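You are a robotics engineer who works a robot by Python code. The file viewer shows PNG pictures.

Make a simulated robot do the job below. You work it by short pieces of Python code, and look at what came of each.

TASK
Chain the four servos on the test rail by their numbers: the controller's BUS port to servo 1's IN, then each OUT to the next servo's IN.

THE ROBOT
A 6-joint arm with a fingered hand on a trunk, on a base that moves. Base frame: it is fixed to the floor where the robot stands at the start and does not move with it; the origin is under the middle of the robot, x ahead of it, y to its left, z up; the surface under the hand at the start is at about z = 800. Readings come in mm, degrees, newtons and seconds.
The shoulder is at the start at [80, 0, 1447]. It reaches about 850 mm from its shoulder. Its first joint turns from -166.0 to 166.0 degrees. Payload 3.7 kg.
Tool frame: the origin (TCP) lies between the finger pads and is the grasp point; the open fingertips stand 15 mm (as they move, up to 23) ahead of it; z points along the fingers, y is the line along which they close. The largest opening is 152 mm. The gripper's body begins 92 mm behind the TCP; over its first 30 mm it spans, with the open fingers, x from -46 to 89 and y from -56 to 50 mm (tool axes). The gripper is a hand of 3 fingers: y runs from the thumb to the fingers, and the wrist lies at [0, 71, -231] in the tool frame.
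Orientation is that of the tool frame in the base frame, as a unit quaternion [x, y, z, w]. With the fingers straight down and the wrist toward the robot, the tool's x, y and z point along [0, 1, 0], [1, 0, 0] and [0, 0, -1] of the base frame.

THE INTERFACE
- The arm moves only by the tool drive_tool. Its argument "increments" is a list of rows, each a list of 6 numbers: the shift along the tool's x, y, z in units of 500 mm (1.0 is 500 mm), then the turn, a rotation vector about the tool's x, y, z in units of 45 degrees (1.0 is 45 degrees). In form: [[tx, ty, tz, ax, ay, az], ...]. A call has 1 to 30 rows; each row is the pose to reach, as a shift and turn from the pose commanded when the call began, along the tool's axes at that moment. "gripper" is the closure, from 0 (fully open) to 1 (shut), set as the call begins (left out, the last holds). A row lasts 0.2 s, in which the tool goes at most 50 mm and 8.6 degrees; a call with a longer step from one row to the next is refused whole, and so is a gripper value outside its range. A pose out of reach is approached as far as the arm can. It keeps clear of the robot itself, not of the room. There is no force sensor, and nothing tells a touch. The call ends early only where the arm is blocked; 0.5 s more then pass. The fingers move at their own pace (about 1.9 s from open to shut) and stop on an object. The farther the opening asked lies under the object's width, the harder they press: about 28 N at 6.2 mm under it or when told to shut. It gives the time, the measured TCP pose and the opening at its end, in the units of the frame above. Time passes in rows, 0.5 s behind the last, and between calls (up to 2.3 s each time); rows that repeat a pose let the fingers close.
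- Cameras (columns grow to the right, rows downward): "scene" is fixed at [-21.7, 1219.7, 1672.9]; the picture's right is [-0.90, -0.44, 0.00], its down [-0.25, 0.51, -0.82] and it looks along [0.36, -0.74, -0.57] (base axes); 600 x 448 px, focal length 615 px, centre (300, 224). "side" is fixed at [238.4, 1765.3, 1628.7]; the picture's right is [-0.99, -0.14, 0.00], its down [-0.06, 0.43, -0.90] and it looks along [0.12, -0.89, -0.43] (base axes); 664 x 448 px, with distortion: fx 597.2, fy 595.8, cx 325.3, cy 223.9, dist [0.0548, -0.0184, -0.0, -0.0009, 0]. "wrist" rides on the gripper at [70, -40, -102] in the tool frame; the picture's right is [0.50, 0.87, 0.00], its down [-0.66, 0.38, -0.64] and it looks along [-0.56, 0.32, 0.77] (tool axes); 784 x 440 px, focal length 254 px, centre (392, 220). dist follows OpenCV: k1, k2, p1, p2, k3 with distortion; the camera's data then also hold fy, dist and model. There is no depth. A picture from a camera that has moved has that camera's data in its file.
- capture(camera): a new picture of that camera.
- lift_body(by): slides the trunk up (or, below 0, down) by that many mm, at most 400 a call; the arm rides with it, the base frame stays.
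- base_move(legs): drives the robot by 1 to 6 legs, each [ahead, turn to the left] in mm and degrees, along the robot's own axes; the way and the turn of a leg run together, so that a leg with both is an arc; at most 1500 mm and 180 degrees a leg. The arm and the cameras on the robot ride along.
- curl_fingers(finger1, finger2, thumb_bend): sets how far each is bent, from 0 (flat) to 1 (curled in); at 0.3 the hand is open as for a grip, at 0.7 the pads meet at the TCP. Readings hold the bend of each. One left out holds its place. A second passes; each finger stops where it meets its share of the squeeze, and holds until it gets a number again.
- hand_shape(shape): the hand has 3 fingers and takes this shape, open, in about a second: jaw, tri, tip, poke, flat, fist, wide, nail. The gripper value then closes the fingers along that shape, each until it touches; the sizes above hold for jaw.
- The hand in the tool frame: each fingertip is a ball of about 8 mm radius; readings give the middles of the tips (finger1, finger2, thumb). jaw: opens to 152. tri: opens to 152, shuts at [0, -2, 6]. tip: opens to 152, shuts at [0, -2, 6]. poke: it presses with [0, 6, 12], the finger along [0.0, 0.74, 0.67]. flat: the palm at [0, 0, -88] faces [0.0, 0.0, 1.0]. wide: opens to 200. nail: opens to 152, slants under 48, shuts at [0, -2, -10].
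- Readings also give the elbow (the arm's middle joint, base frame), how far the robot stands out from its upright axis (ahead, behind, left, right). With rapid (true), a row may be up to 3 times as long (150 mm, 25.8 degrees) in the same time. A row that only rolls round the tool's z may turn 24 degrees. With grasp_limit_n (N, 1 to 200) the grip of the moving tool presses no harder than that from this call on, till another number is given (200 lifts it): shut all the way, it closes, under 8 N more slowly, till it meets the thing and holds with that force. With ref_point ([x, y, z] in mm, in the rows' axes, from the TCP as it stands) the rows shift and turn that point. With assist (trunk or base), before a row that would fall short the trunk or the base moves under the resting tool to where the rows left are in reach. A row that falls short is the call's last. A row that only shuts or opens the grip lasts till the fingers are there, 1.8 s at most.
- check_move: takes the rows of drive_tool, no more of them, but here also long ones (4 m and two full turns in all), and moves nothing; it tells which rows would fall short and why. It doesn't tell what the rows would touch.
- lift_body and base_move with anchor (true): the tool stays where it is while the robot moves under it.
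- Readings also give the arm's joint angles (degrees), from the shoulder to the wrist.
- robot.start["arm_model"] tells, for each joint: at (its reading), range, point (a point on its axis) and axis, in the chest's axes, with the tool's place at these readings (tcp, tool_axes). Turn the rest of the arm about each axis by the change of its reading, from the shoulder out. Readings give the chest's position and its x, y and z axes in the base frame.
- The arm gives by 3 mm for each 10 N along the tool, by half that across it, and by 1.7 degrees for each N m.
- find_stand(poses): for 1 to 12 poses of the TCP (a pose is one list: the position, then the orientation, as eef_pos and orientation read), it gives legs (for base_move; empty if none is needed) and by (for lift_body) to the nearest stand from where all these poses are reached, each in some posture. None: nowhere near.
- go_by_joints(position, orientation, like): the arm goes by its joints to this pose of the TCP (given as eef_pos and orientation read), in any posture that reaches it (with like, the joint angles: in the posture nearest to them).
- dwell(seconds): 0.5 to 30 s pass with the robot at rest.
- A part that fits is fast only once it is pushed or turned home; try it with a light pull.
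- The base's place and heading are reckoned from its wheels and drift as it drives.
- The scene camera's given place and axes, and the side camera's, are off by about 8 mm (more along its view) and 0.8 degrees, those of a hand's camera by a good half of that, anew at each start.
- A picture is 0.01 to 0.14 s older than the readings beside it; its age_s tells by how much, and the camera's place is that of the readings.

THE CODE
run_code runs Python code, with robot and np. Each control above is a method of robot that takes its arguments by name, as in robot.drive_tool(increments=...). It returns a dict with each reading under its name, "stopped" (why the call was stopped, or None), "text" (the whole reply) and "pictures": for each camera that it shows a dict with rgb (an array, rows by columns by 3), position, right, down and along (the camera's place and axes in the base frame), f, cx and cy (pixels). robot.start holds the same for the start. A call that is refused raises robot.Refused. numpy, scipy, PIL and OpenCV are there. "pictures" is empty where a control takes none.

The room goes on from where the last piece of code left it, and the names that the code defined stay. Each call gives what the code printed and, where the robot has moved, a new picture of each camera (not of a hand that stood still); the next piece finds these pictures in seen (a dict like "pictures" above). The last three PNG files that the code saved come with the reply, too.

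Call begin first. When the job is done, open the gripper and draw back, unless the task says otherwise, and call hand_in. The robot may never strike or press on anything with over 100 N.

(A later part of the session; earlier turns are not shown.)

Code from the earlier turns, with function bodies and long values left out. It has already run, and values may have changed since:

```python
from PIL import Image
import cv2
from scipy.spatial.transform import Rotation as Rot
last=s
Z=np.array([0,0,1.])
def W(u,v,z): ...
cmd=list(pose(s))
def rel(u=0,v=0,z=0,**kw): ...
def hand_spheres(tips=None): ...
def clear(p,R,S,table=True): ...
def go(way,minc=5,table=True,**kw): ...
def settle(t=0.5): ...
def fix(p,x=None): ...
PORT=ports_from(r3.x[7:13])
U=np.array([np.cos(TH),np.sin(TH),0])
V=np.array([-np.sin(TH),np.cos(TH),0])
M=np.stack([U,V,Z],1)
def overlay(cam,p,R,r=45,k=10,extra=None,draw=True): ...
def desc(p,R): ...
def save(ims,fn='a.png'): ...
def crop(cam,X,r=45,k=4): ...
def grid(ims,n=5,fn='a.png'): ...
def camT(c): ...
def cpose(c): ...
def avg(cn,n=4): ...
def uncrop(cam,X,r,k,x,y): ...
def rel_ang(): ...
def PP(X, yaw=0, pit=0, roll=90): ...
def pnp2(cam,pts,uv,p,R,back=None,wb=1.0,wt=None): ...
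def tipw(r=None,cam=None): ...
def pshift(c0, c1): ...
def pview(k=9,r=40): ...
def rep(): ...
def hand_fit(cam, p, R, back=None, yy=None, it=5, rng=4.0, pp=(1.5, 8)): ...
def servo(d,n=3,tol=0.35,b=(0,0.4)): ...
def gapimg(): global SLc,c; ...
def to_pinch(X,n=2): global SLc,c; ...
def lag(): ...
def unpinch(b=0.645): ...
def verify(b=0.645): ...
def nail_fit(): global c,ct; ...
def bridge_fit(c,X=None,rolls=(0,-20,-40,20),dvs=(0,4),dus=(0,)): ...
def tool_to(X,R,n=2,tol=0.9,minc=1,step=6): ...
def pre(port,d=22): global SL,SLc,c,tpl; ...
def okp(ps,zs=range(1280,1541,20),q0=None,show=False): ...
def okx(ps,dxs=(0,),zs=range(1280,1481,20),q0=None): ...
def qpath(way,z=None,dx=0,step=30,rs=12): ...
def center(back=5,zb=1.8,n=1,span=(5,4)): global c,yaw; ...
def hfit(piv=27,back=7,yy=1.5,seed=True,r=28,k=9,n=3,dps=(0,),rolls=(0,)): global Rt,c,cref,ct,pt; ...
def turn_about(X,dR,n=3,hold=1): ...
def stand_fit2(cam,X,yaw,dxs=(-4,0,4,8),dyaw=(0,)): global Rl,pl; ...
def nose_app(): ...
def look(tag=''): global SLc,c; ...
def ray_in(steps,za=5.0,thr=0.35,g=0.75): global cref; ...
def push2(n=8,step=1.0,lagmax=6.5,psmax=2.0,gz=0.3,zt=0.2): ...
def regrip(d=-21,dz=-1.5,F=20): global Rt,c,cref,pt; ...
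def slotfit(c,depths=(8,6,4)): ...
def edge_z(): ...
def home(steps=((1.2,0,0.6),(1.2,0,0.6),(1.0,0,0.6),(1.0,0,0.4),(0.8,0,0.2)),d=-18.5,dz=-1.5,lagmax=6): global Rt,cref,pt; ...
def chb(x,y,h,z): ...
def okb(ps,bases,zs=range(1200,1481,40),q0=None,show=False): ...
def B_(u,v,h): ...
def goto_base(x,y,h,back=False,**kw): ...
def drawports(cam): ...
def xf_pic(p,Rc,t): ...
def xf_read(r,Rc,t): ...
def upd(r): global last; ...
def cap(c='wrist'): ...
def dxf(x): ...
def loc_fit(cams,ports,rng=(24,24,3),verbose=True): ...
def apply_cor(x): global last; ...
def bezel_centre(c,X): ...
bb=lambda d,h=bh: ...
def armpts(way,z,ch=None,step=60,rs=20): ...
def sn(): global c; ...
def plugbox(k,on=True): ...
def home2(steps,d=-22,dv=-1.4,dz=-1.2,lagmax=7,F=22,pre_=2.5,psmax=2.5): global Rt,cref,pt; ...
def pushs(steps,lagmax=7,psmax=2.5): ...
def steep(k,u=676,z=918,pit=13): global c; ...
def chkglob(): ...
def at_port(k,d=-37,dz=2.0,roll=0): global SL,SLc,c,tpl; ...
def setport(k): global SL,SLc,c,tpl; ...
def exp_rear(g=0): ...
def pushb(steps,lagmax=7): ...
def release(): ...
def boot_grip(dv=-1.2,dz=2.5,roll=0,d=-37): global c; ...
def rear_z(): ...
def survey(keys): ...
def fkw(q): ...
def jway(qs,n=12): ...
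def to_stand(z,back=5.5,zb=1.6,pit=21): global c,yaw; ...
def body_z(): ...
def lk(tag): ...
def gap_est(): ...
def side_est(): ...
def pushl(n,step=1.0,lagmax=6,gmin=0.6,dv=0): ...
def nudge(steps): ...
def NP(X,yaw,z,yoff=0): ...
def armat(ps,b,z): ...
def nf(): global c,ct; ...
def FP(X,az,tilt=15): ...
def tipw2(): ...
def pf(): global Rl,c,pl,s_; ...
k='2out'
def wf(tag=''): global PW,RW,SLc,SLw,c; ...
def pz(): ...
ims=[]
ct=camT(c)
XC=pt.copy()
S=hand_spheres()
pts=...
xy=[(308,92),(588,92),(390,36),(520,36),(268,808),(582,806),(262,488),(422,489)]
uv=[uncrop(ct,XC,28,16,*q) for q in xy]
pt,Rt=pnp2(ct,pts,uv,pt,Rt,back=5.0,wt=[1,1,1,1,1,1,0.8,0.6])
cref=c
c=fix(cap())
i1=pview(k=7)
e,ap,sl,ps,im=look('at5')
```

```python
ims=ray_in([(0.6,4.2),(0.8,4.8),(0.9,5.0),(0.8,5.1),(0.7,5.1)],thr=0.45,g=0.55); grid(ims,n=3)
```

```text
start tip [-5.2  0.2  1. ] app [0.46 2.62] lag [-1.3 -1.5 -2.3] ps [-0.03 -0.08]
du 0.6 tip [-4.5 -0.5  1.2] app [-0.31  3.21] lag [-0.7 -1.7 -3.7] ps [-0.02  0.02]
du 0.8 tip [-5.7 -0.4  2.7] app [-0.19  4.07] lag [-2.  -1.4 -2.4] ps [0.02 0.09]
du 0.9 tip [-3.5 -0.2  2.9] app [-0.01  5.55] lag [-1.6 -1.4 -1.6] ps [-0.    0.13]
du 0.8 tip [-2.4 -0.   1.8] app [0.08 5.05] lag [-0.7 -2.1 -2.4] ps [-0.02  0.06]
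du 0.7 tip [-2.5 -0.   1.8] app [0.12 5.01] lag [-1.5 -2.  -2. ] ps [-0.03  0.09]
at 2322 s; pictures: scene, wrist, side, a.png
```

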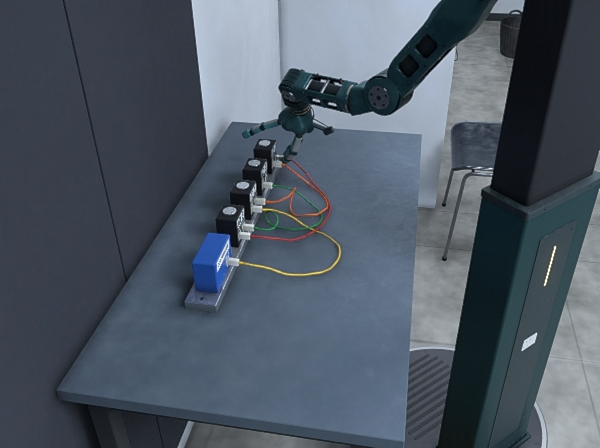

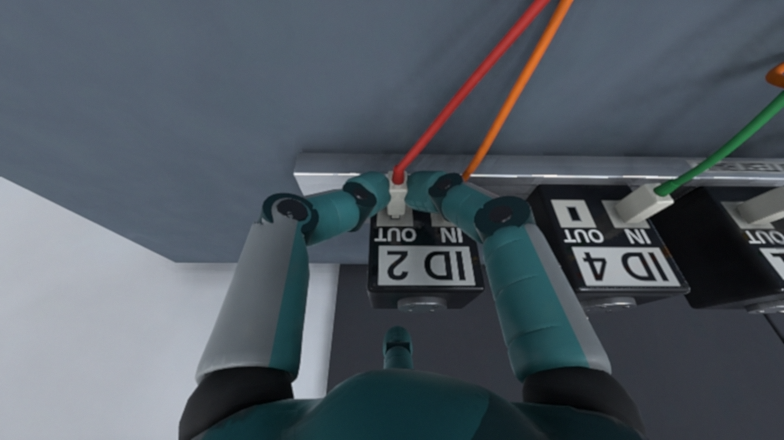

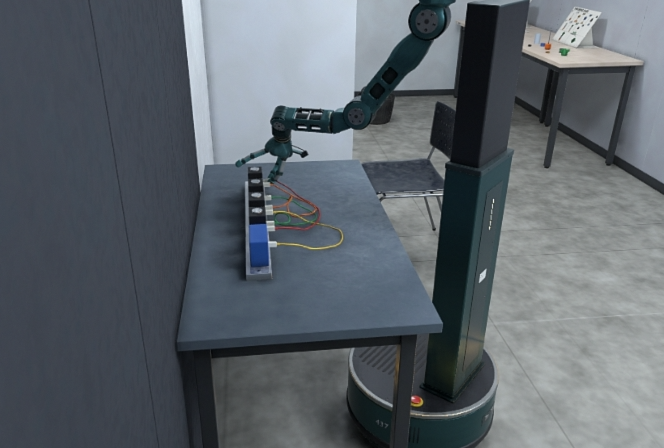

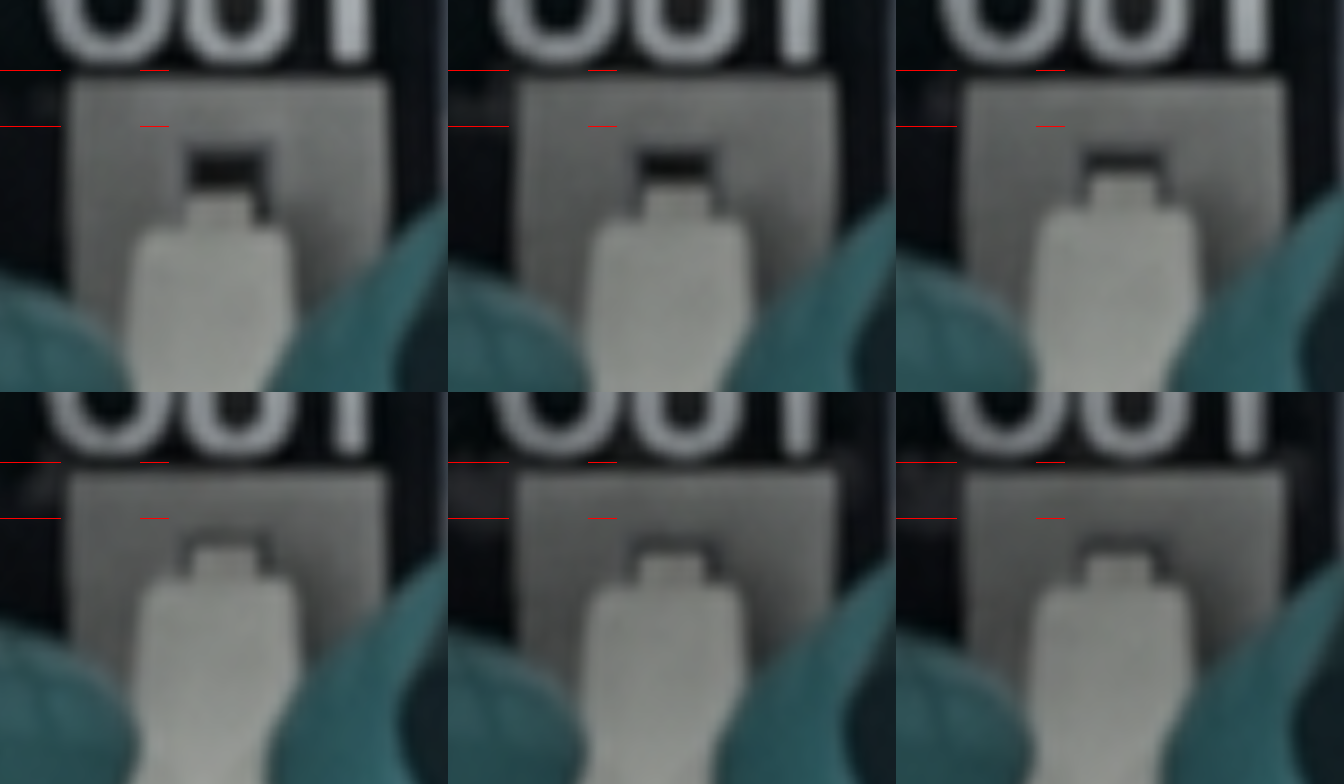

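```python
rel(0,-0.2,0,hold=0)
ims=ray_in([(0.7,5.1),(0.7,5.1),(0.6,5.15),(0.6,5.2),(0.6,5.3)],thr=0.35,g=0.45); grid(ims,n=3); print(edge_z(),body_z(),rear_z(),gap_est(),last['opening'])
```

```text
start tip [-2.9 -0.5  1.1] app [-0.34  4.09] lag [-2.2 -3.2 -3. ] ps [-0.02 -0.01]
du 0.7 tip [-1.5 -0.4  1.1] app [-0.33  4.94] lag [-0.7 -1.1 -2.4] ps [-1.32 -0.94]
4.07 1.57 -15.0 (np.float64(10.5), np.float64(5.3)) 7.2
at 2324 s; pictures: scene, wrist, side, a.png
```

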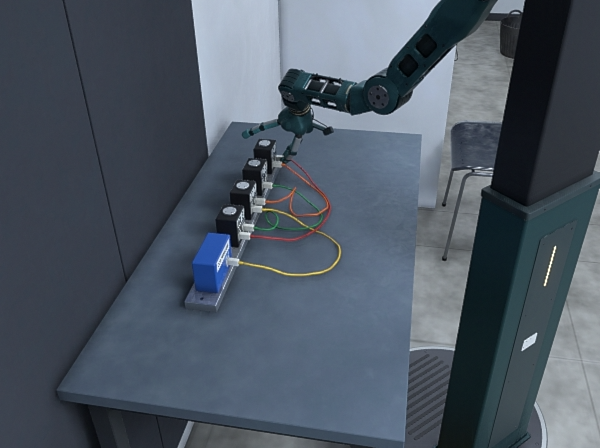

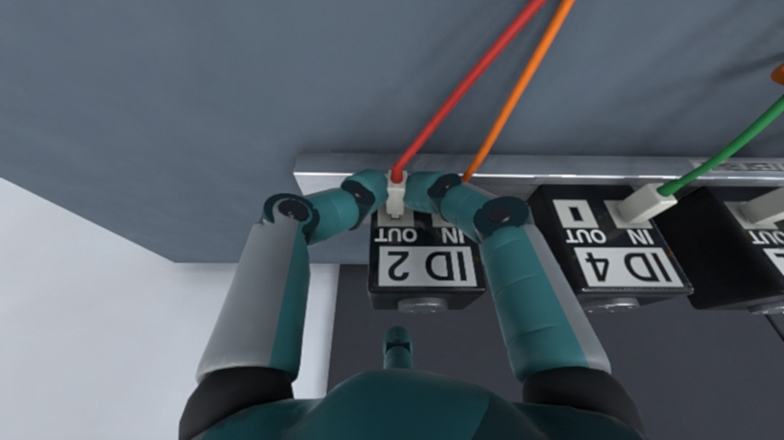

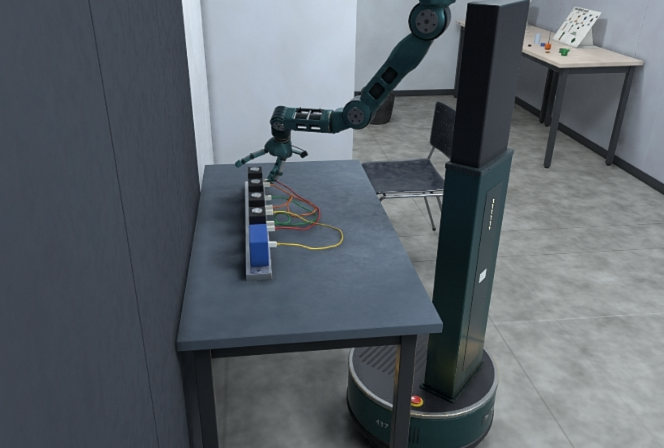

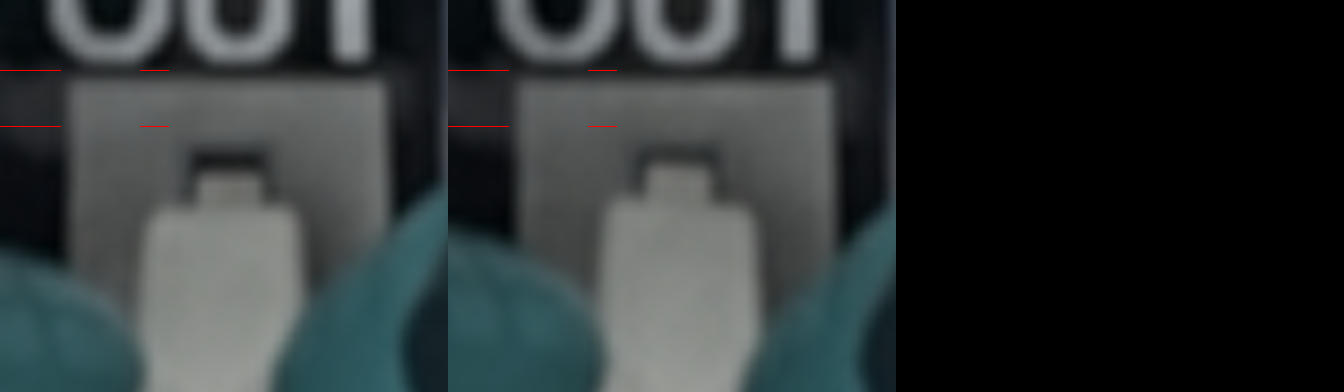

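```python
print(last['bend'],last['fingertips'])
c=fix(avg('wrist',4)); ct=camT(c); im=crop(ct,XC,r=28,k=16).astype(float); im=np.clip((im-25)*1.7,0,255).astype(np.uint8).copy()
for t in range(0,896,100): 
    cv2.line(im,(t,0),(t,12),(255,255,0),1); cv2.line(im,(0,t),(12,t),(255,255,0),1)
Image.fromarray(im).save('b.png')
pt1,Rt1=pt.copy(),Rt.copy()
a,B,inf=hand_fit(c,pt,Rt,4.6); pt,Rt=a,B; print(pt.round(1),rel_ang(),inf); save([overlay(ct,pt,Rt,r=28,k=12)]); pt,Rt=pt1,Rt1
```

```text
[0.68, 0.0, 0.68] [[10.2, 5.8, 7.0], [-99.6, 57.7, -12.7], [-0.2, -14.1, 7.4]]
[ 3.2 -1.8 13.4] [ 1.1  3.9 94.1] {'n': {'s': 8, 'f': 4, 'n': 3, 'r': 5}, 'rms': 0.34}
at 2324 s; pictures: b.png, a.png
```

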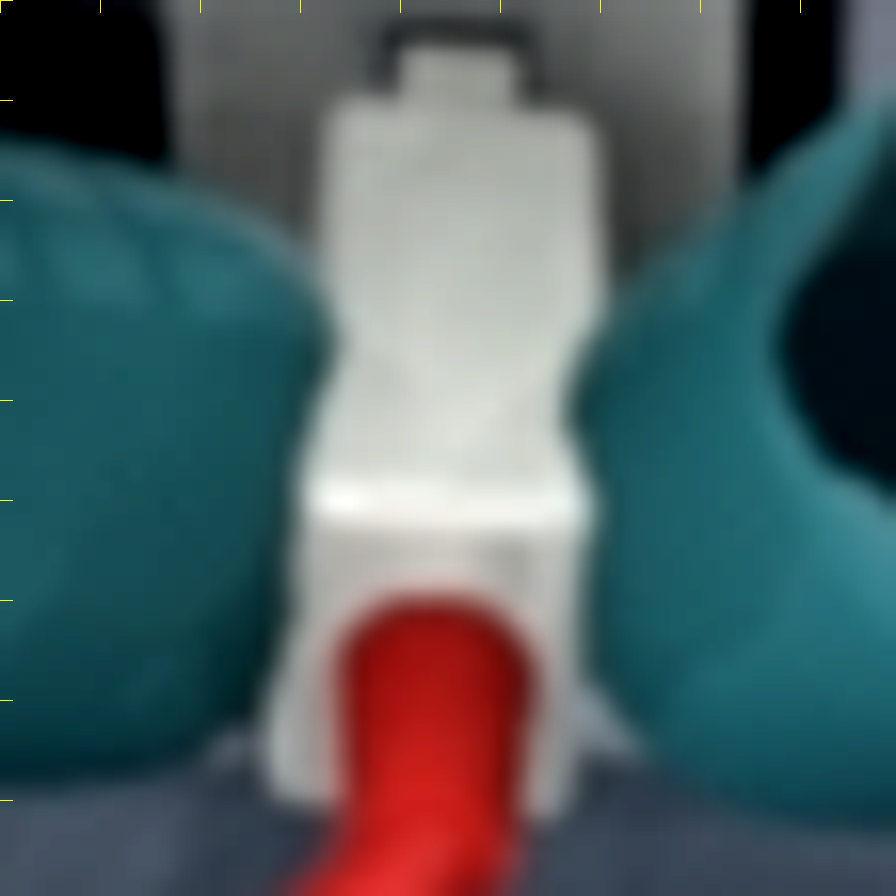

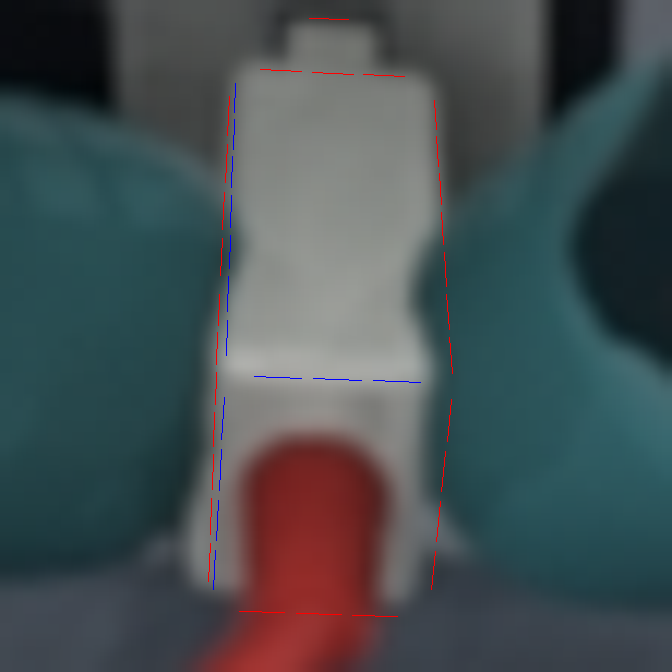

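```python
cref=c; ims=[]; sn()
rel(-4,0,1.5,hold=2); sn(); print(last['opening'],pshift(cref,c).round(2),last['bend'],last['fingertips'])
for i in range(3):
    settle(1.5); sn(); print(last['opening'],pshift(cref,c).round(2),last['bend'],last['fingertips'])
grid(ims,n=5)
c=fix(avg('wrist',4)); ct=camT(c); im=crop(ct,XC,r=28,k=16).astype(float); im=np.clip((im-25)*1.7,0,255).astype(np.uint8).copy()
for t in range(0,896,100): 
    cv2.line(im,(t,0),(t,12),(255,255,0),1); cv2.line(im,(0,t),(12,t),(255,255,0),1)
Image.fromarray(im).save('b.png')
```

```text
6.1 [2.06 1.4 ] [0.67, 0.0, 0.67] [[9.8, 5.8, 8.1], [-99.6, 57.7, -12.7], [-0.1, -11.4, 5.8]]
6.1 [2.06 1.38] [0.67, 0.0, 0.67] [[9.8, 5.8, 8.1], [-99.6, 57.7, -12.7], [-0.1, -11.4, 5.8]]
6.1 [2.07 1.36] [0.67, 0.0, 0.67] [[9.8, 5.8, 8.1], [-99.6, 57.7, -12.7], [-0.1, -11.4, 5.8]]
6.1 [2.07 1.39] [0.67, 0.0, 0.67] [[9.8, 5.8, 8.1], [-99.6, 57.7, -12.7], [-0.1, -11.4, 5.8]]
at 2329 s; pictures: scene, wrist, side, a.png, b.png
```

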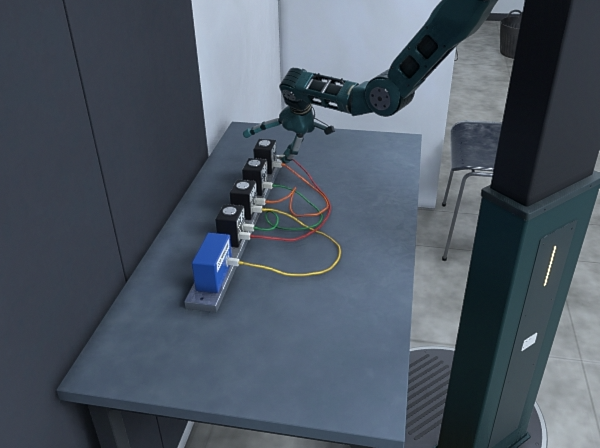

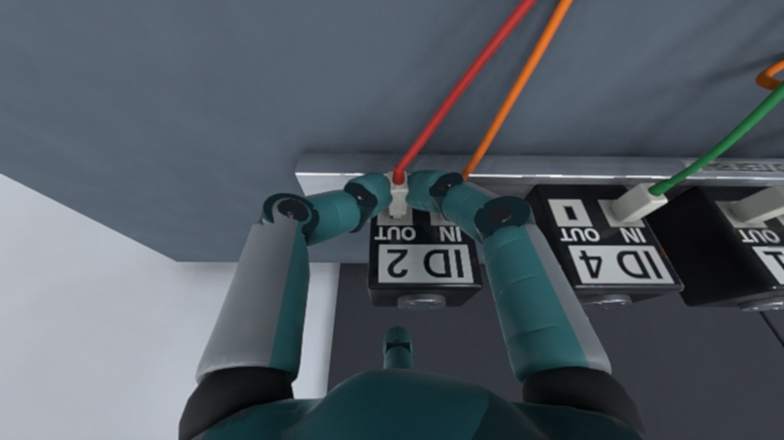

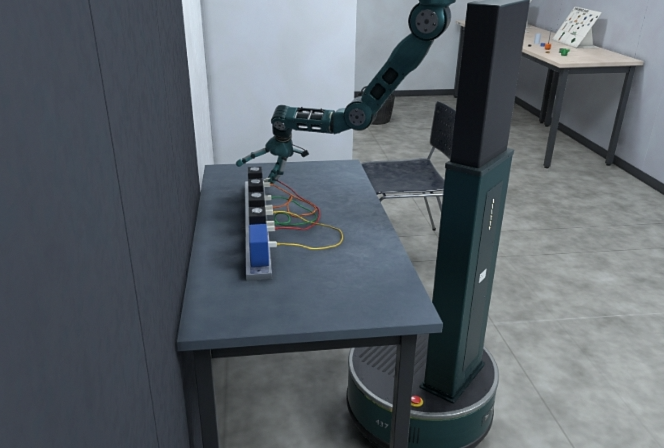

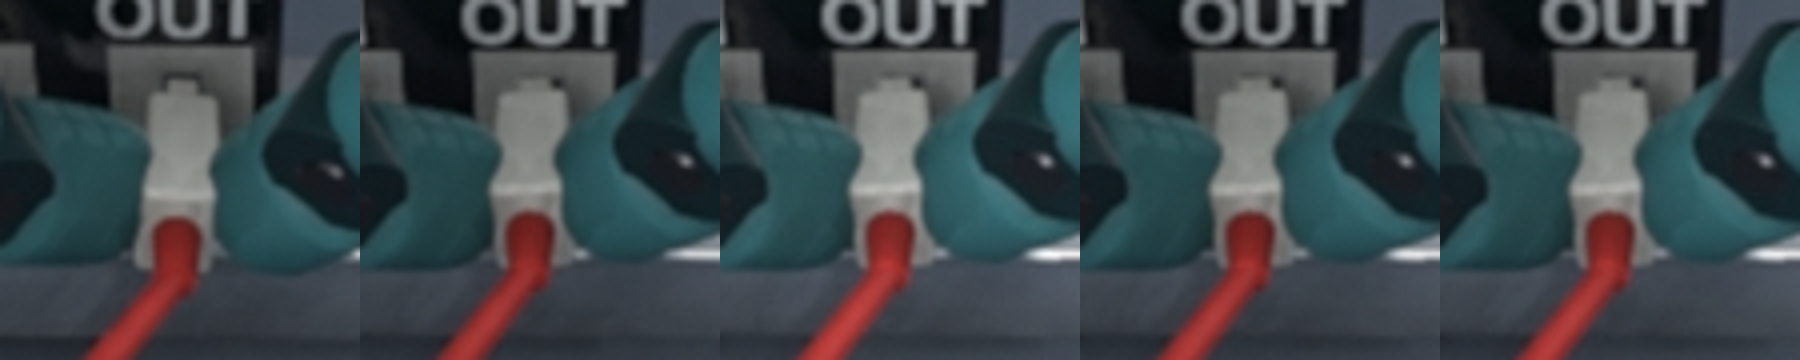

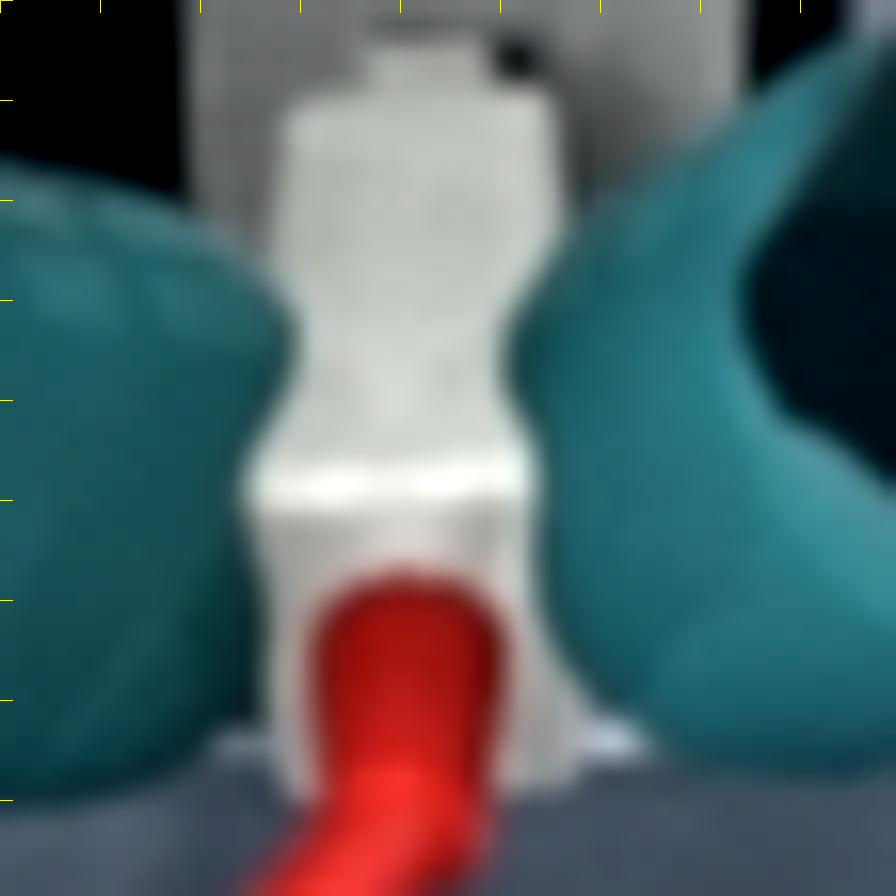

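```python
xy=[(284,102),(558,90),(366,40),(492,35),(278,806),(590,790),(243,492),(403,486)]
uv=[uncrop(ct,XC,28,16,*q) for q in xy]
pt,Rt=pnp2(ct,pts,uv,pt,Rt,back=5.0,wt=[1,1,1,1,1,1,0.8,0.6]); print(pt.round(1),rel_ang(),((np.array(last['fingertips'])[[0,2]]-pt)@Rt).round(1).tolist()); cref=c
ph,Rh=cpose(c); print('world att',desc(Rh@pt+ph,Rh@Rt)[1].round(1))
e,ap,sl,ps,im=look('now')
tip=tipw(cam=c); Rdes=PP(tip)[1]; dR=Rdes@Rh.T; print(np.degrees(Rot.from_matrix(dR).as_rotvec()@M).round(1))
turn_about(tip+(cmd[0]-ph),dR,n=1,hold=2)
e,ap,sl,ps,im2=look('squared'); ph,Rh=cpose(c); print('world att',desc(Rh@pt+ph,Rh@Rt)[1].round(1)); save([im,im2]); save([pview(k=8)],'b.png')
```

```text
res [-0.2 -0.2  0.3  0.  -0.1  0.1 -0.   0.2 -0.6 -0.3  0.6 -0.3 -0.2  0.4  0.1  0.3 -0. ]
[ 2.7 -0.5 13.3] [-0.4  1.6 86.2] [[-4.7, 4.5, -8.7], [-5.4, 5.3, 11.2]]
world att [ 0.6 -0.1 86.1]
now tip [-3.6  0.7  3. ] app [1.23 5.6 ] lag [-0.8 -1.6 -1.4] ps [0.   0.01]
[ 3.9 -0.  -0.6]
squared tip [-3.   0.1  1.5] app [0.28 4.46] lag [-0.2 -2.4 -3. ] ps [0.06 0.01]
world att [ 0.2 -0.2 90.2]
at 2330 s; pictures: scene, wrist, side, a.png, b.png
```

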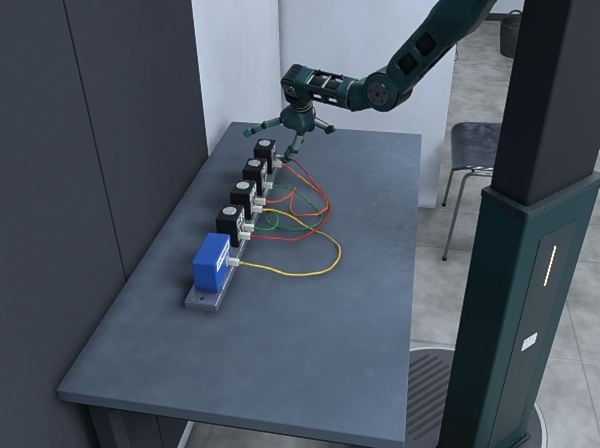

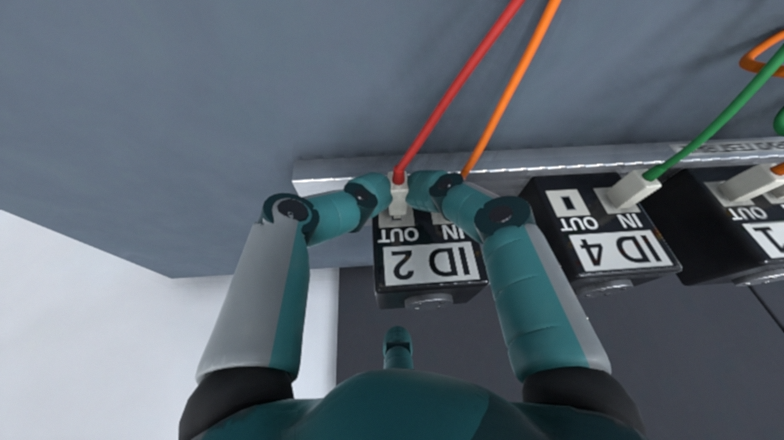

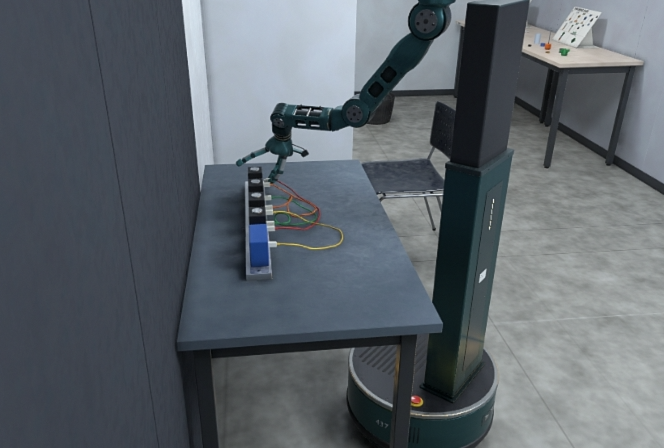

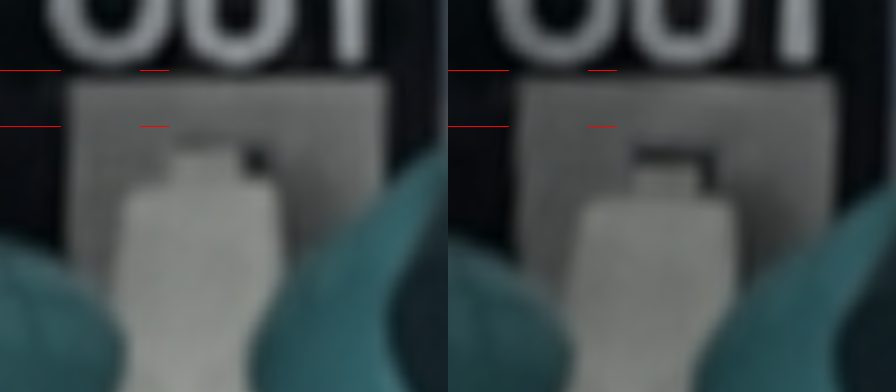

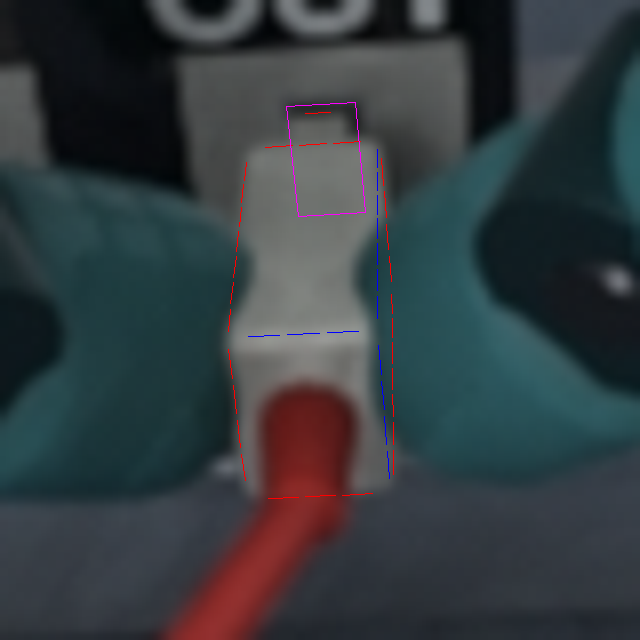

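```python
def ray2(steps,vt=-0.3,thr=0.4,g=0.5):
    global cref
    e,ap,sl,ps,im=look('start'); cref=c; out=[im]
    for du,zt in steps:
        err=np.array([vt,zt])-ap
        rel(du,*(err*g+sl*du),hold=2); e,ap,sl,ps,im=look(f'du {du}'); out.append(im); print('    open',last['opening'])
        if np.linalg.norm(ps)>thr: break
    return out
ims=ray2([(0.2,5.2),(0.6,5.2),(0.6,5.25),(0.6,5.3),(0.6,5.4)]); grid(ims,n=3)
```

```text
start tip [-3.   0.1  1.5] app [0.29 4.46] lag [-0.2 -2.4 -3. ] ps [0.05 0.01]
du 0.2 tip [-3.4 -0.7  3. ] app [-0.48  5.74] lag [-1.  -2.7 -2.1] ps [-0.03  0.11]
    open 6.1
du 0.6 tip [-3.8  0.4  2.2] app [0.7  4.69] lag [-1.2 -1.1 -2.4] ps [-0.01  0.08]
    open 6.1
du 0.6 tip [-2.3 -0.4  1.8] app [-0.27  5.1 ] lag [-0.4 -1.6 -2.1] ps [-0.03  0.01]
    open 6.1
du 0.6 tip [-1.5 -0.2  1.8] app [-0.14  5.63] lag [-0.3 -2.  -2.4] ps [0.01 0.1 ]
    open 6.1
du 0.6 tip [-2.3 -0.3  1.2] app [-0.14  4.56] lag [-1.9 -1.9 -2.5] ps [0.01 0.02]
    open 6.1
at 2333 s; pictures: scene, wrist, side, a.png
```

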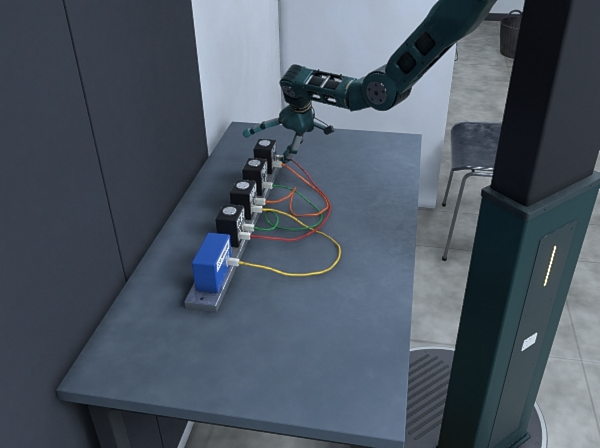

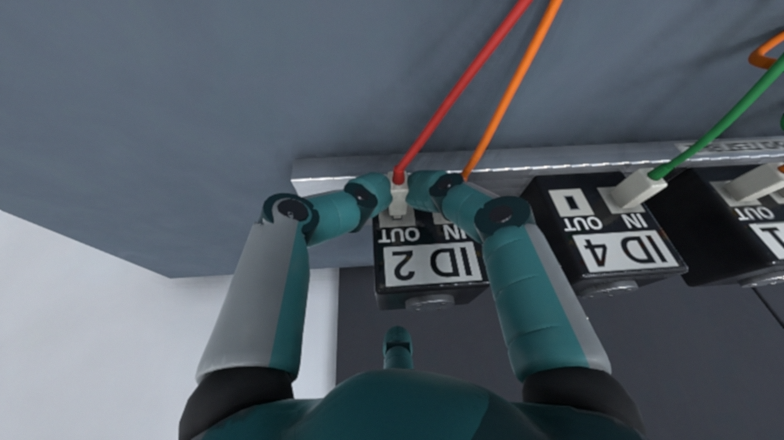

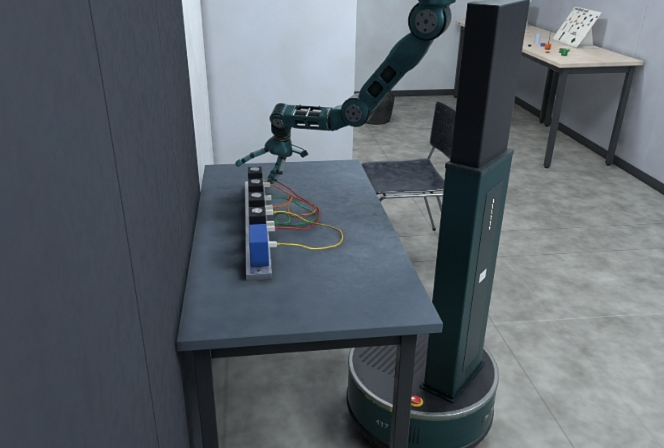

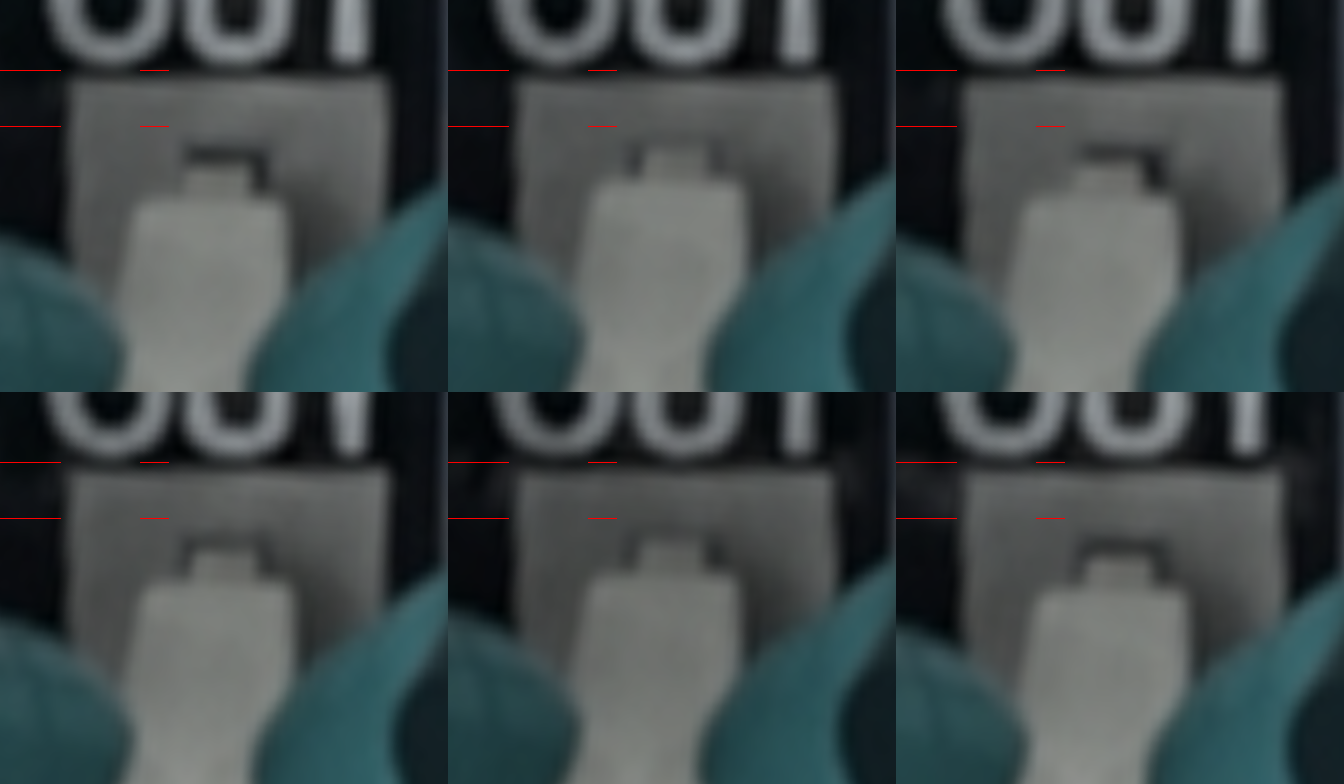

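```python
ims=ray2([(0.5,5.3),(0.5,5.3),(0.5,5.3),(0.5,5.4),(0.5,5.5)],g=0.4); grid(ims,n=3); print(edge_z(),body_z(),rear_z(),gap_est())
```

```text
start tip [-2.3 -0.3  1.2] app [-0.14  4.56] lag [-1.9 -1.9 -2.5] ps [0.01 0.01]
du 0.5 tip [-2.5 -0.3  1.2] app [-0.12  4.51] lag [-2.5 -1.9 -2.5] ps [0. 0.]
    open 6.1
du 0.5 tip [-2.4 -0.3  1.2] app [-0.11  4.48] lag [-3.  -1.8 -2.6] ps [ 0.   -0.01]
    open 6.1
du 0.5 tip [ 0.4 -0.9  0.4] app [-0.92  5.31] lag [-0.9 -1.8 -2.7] ps [0.12 0.09]
    open 6.1
du 0.5 tip [ 0.9 -0.7  0.3] app [-0.73  5.48] lag [-0.9 -1.9 -2.5] ps [0.17 0.05]
    open 6.1
du 0.5 tip [ 0.3 -1.3  0.9] app [-1.29  5.74] lag [-1.5 -2.6 -3. ] ps [0.21 0.  ]
    open 6.2
4.79 2.86 -16.64 (np.float64(6.0), np.float64(-1.6))
at 2337 s; pictures: scene, wrist, side, a.png
```

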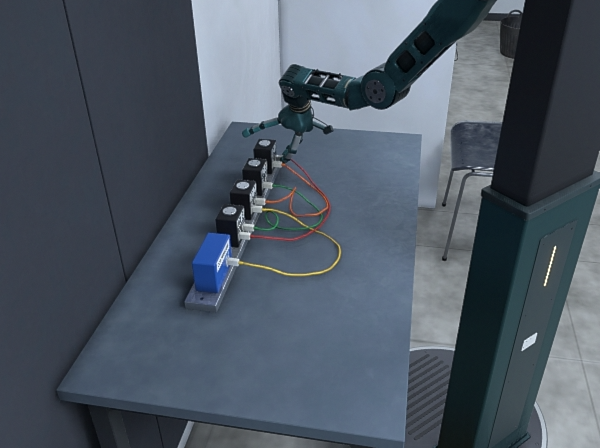

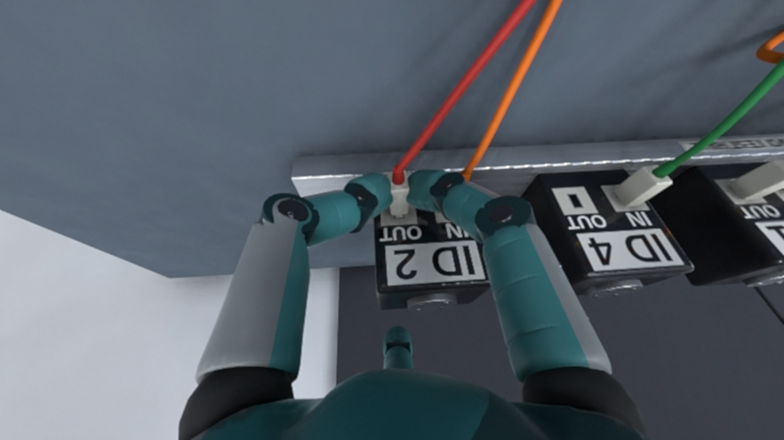

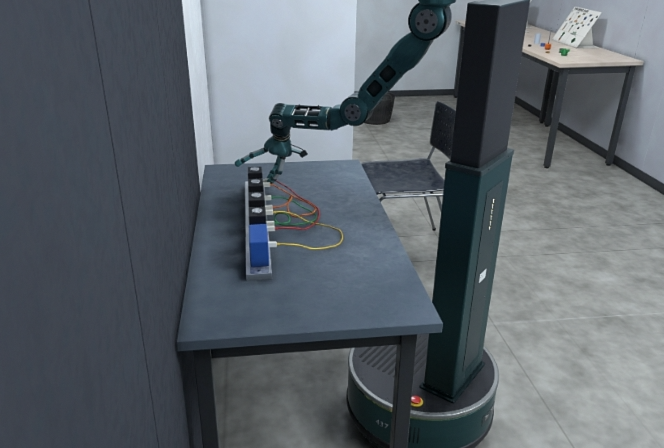

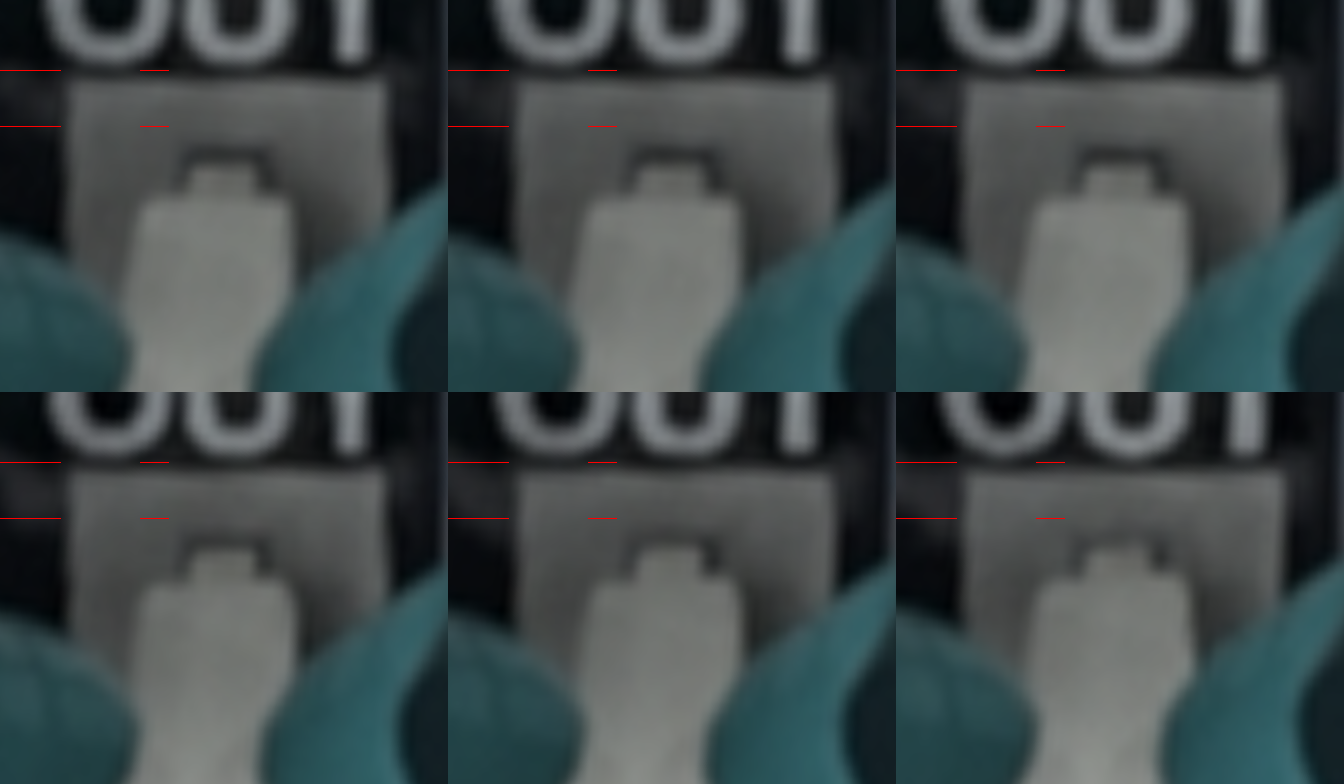

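```python
ims=[]; cref=c
for s in [(1,0.7,0),(1,0.3,0.1),(1,0,0.1),(0.9,0,0.1),(0.8,0,0.1),(0.8,0,0.1)]:
    rel(*s,hold=2); ps=lk(str(s)); g,th=gap_est(); print('   gap',g,th)
    if np.linalg.norm(ps)>1.5 or lag()[0]<-6.5: break
grid(ims,n=3)
```

```text
(1, 0.7, 0) tip [ 1.  -0.7  0.9] app [-0.82  6.22] lag [-1.7 -3.1 -3. ] ps [0.07 0.04]
  edge 4.71 body 3.21 rear -16.14 -15.6 6.2
   gap 5.5 -1.2
(1, 0.3, 0.1) tip [ 3.3  0.2 -1. ] app [-0.06  5.64] lag [-1.3 -3.  -3.7] ps [ 0.2  -0.39]
  edge 4.79 body 2.93 rear -16.64 -15.4 6.2
   gap 5.9 -1.5
(1, 0, 0.1) tip [ 3.7  0.2 -0.9] app [-0.07  5.94] lag [-2.  -3.  -3.7] ps [ 0.23 -0.42]
  edge 4.57 body 3.07 rear -16.36 -15.6 6.2
   gap 5.8 -1.1
(0.9, 0, 0.1) tip [3.  0.2 0.1] app [0.   6.57] lag [-3.2 -3.5 -2.7] ps [ 0.28 -0.36]
  edge 4.64 body 3.29 rear -15.79 -15.9 6.2
   gap 5.6 -0.1
(0.8, 0, 0.1) tip [ 3.  -0.4  0.1] app [-0.59  6.54] lag [-4.  -3.3 -2.6] ps [ 0.21 -0.24]
  edge 4.5 body 3.29 rear -15.71 -15.9 6.2
   gap 5.7 0.0
(0.8, 0, 0.1) tip [3.1 0.1 0.9] app [-0.12  7.41] lag [-4.4 -3.2 -2.8] ps [ 0.38 -0.16]
  edge 4.43 body 3.71 rear -14.79 -16.2 6.2
   gap 5.3 1.1
at 2341 s; pictures: scene, wrist, side, a.png
```

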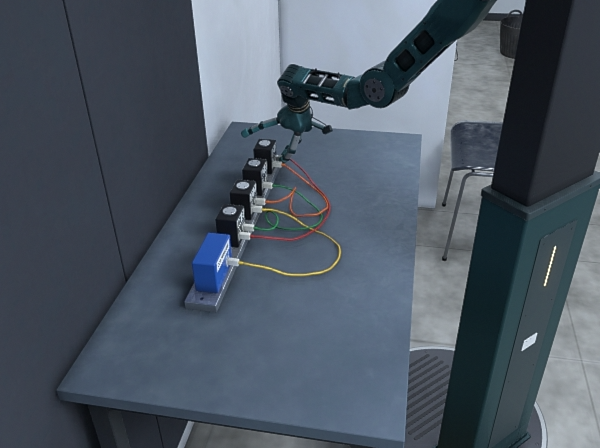

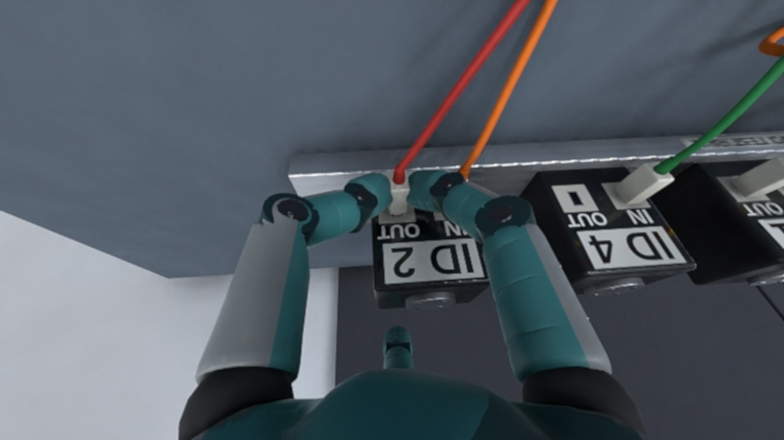

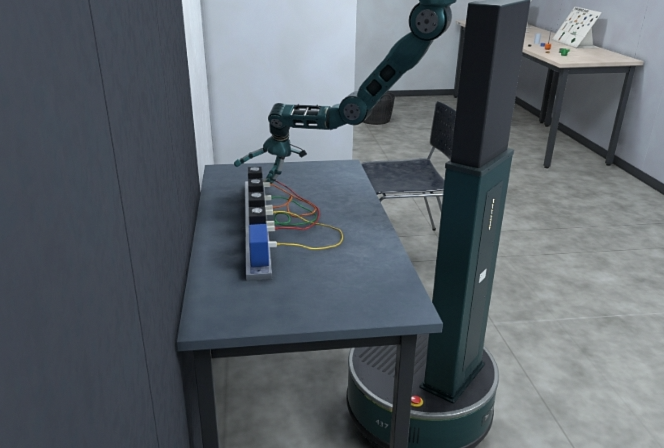

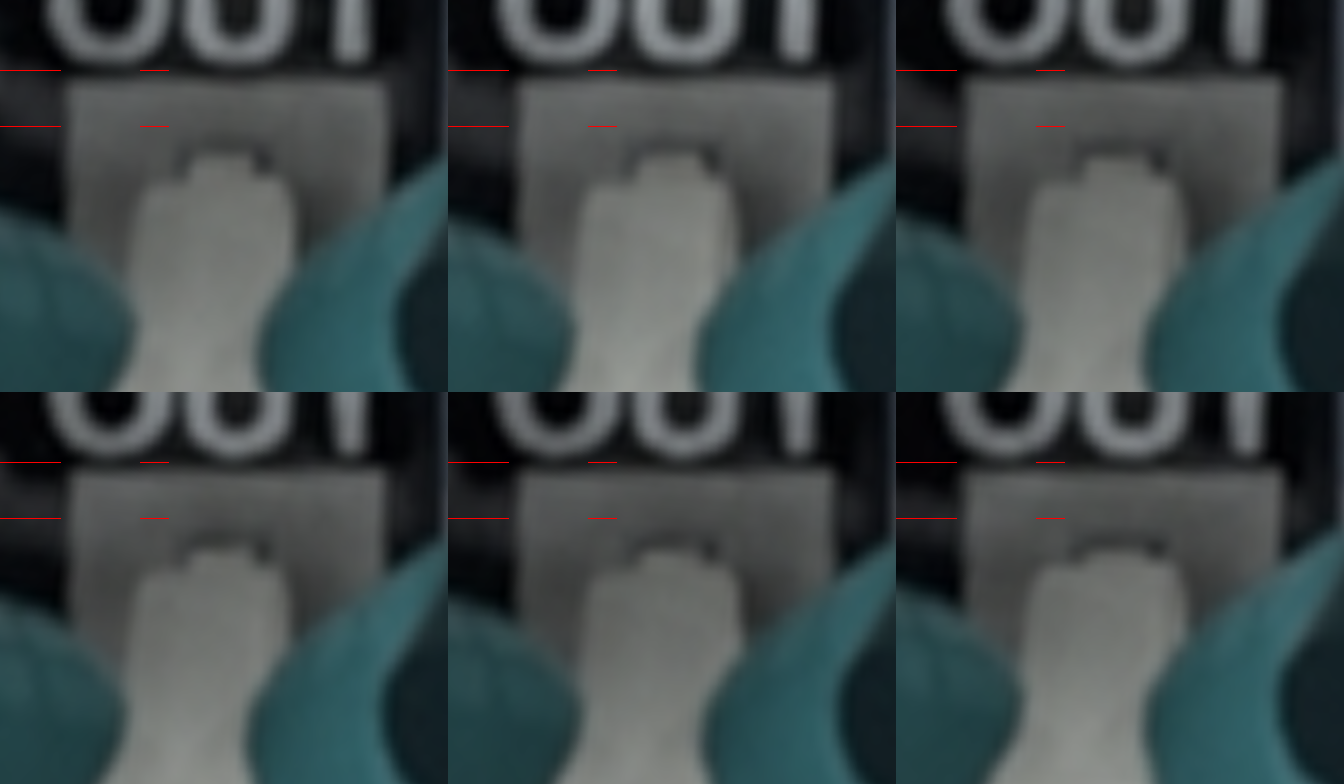

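```python
ims=[]
for s in [(0.6,-0.9,-0.2),(0.6,-0.6,-0.3),(0.5,0,-0.3),(0.5,0.5,0.3),(0.5,0.4,0.4),(0.5,0,0.2)]:
    rel(*s,hold=2); ps=lk(str(s)); g,th=gap_est(); print('   gap',g,th)
    if np.linalg.norm(ps)>1.8 or lag()[0]<-7 or g<3.5: break
grid(ims,n=3)
```

```text
(0.6, -0.9, -0.2) tip [3.1 0.2 0.9] app [-0.11  7.45] lag [-5.  -2.3 -2.6] ps [ 0.38 -0.17]
  edge 4.5 body 3.71 rear -14.79 -16.3 6.2
   gap 5.3 1.1
(0.6, -0.6, -0.3) tip [ 3.5 -0.4  0.3] app [-0.69  7.05] lag [-4.9 -1.9 -2.9] ps [ 0.34 -0.54]
  edge 4.43 body 3.79 rear -15.57 -16.2 6.2
   gap 4.6 -0.8
(0.5, 0, -0.3) tip [ 3.7 -0.1  0.2] app [-0.38  7.14] lag [-5.1 -1.6 -2.7] ps [ 0.49 -0.78]
  edge 4.29 body 3.71 rear -15.71 -16.2 6.2
   gap 4.7 -0.7
(0.5, 0.5, 0.3) tip [ 5.  -0.4 -0.1] app [-0.8   7.55] lag [-4.6 -2.1 -2.7] ps [ 0.7 -1. ]
  edge 4.36 body 3.93 rear -15.14 -16.5 6.2
   gap 4.6 0.1
(0.5, 0.4, 0.4) tip [ 5.2 -0.   0.1] app [-0.42  7.9 ] lag [-4.8 -2.  -2.9] ps [ 0.88 -1.07]
  edge 4.36 body 4.07 rear -14.79 -16.6 6.2
   gap 4.5 0.6
(0.5, 0, 0.2) tip [5.  0.  0.3] app [-0.37  7.97] lag [-5.6 -3.4 -3.2] ps [ 0.95 -1.07]
  edge 4.43 body 4.07 rear -14.71 -16.6 6.2
   gap 4.5 0.7
at 2345 s; pictures: scene, wrist, side, a.png
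```

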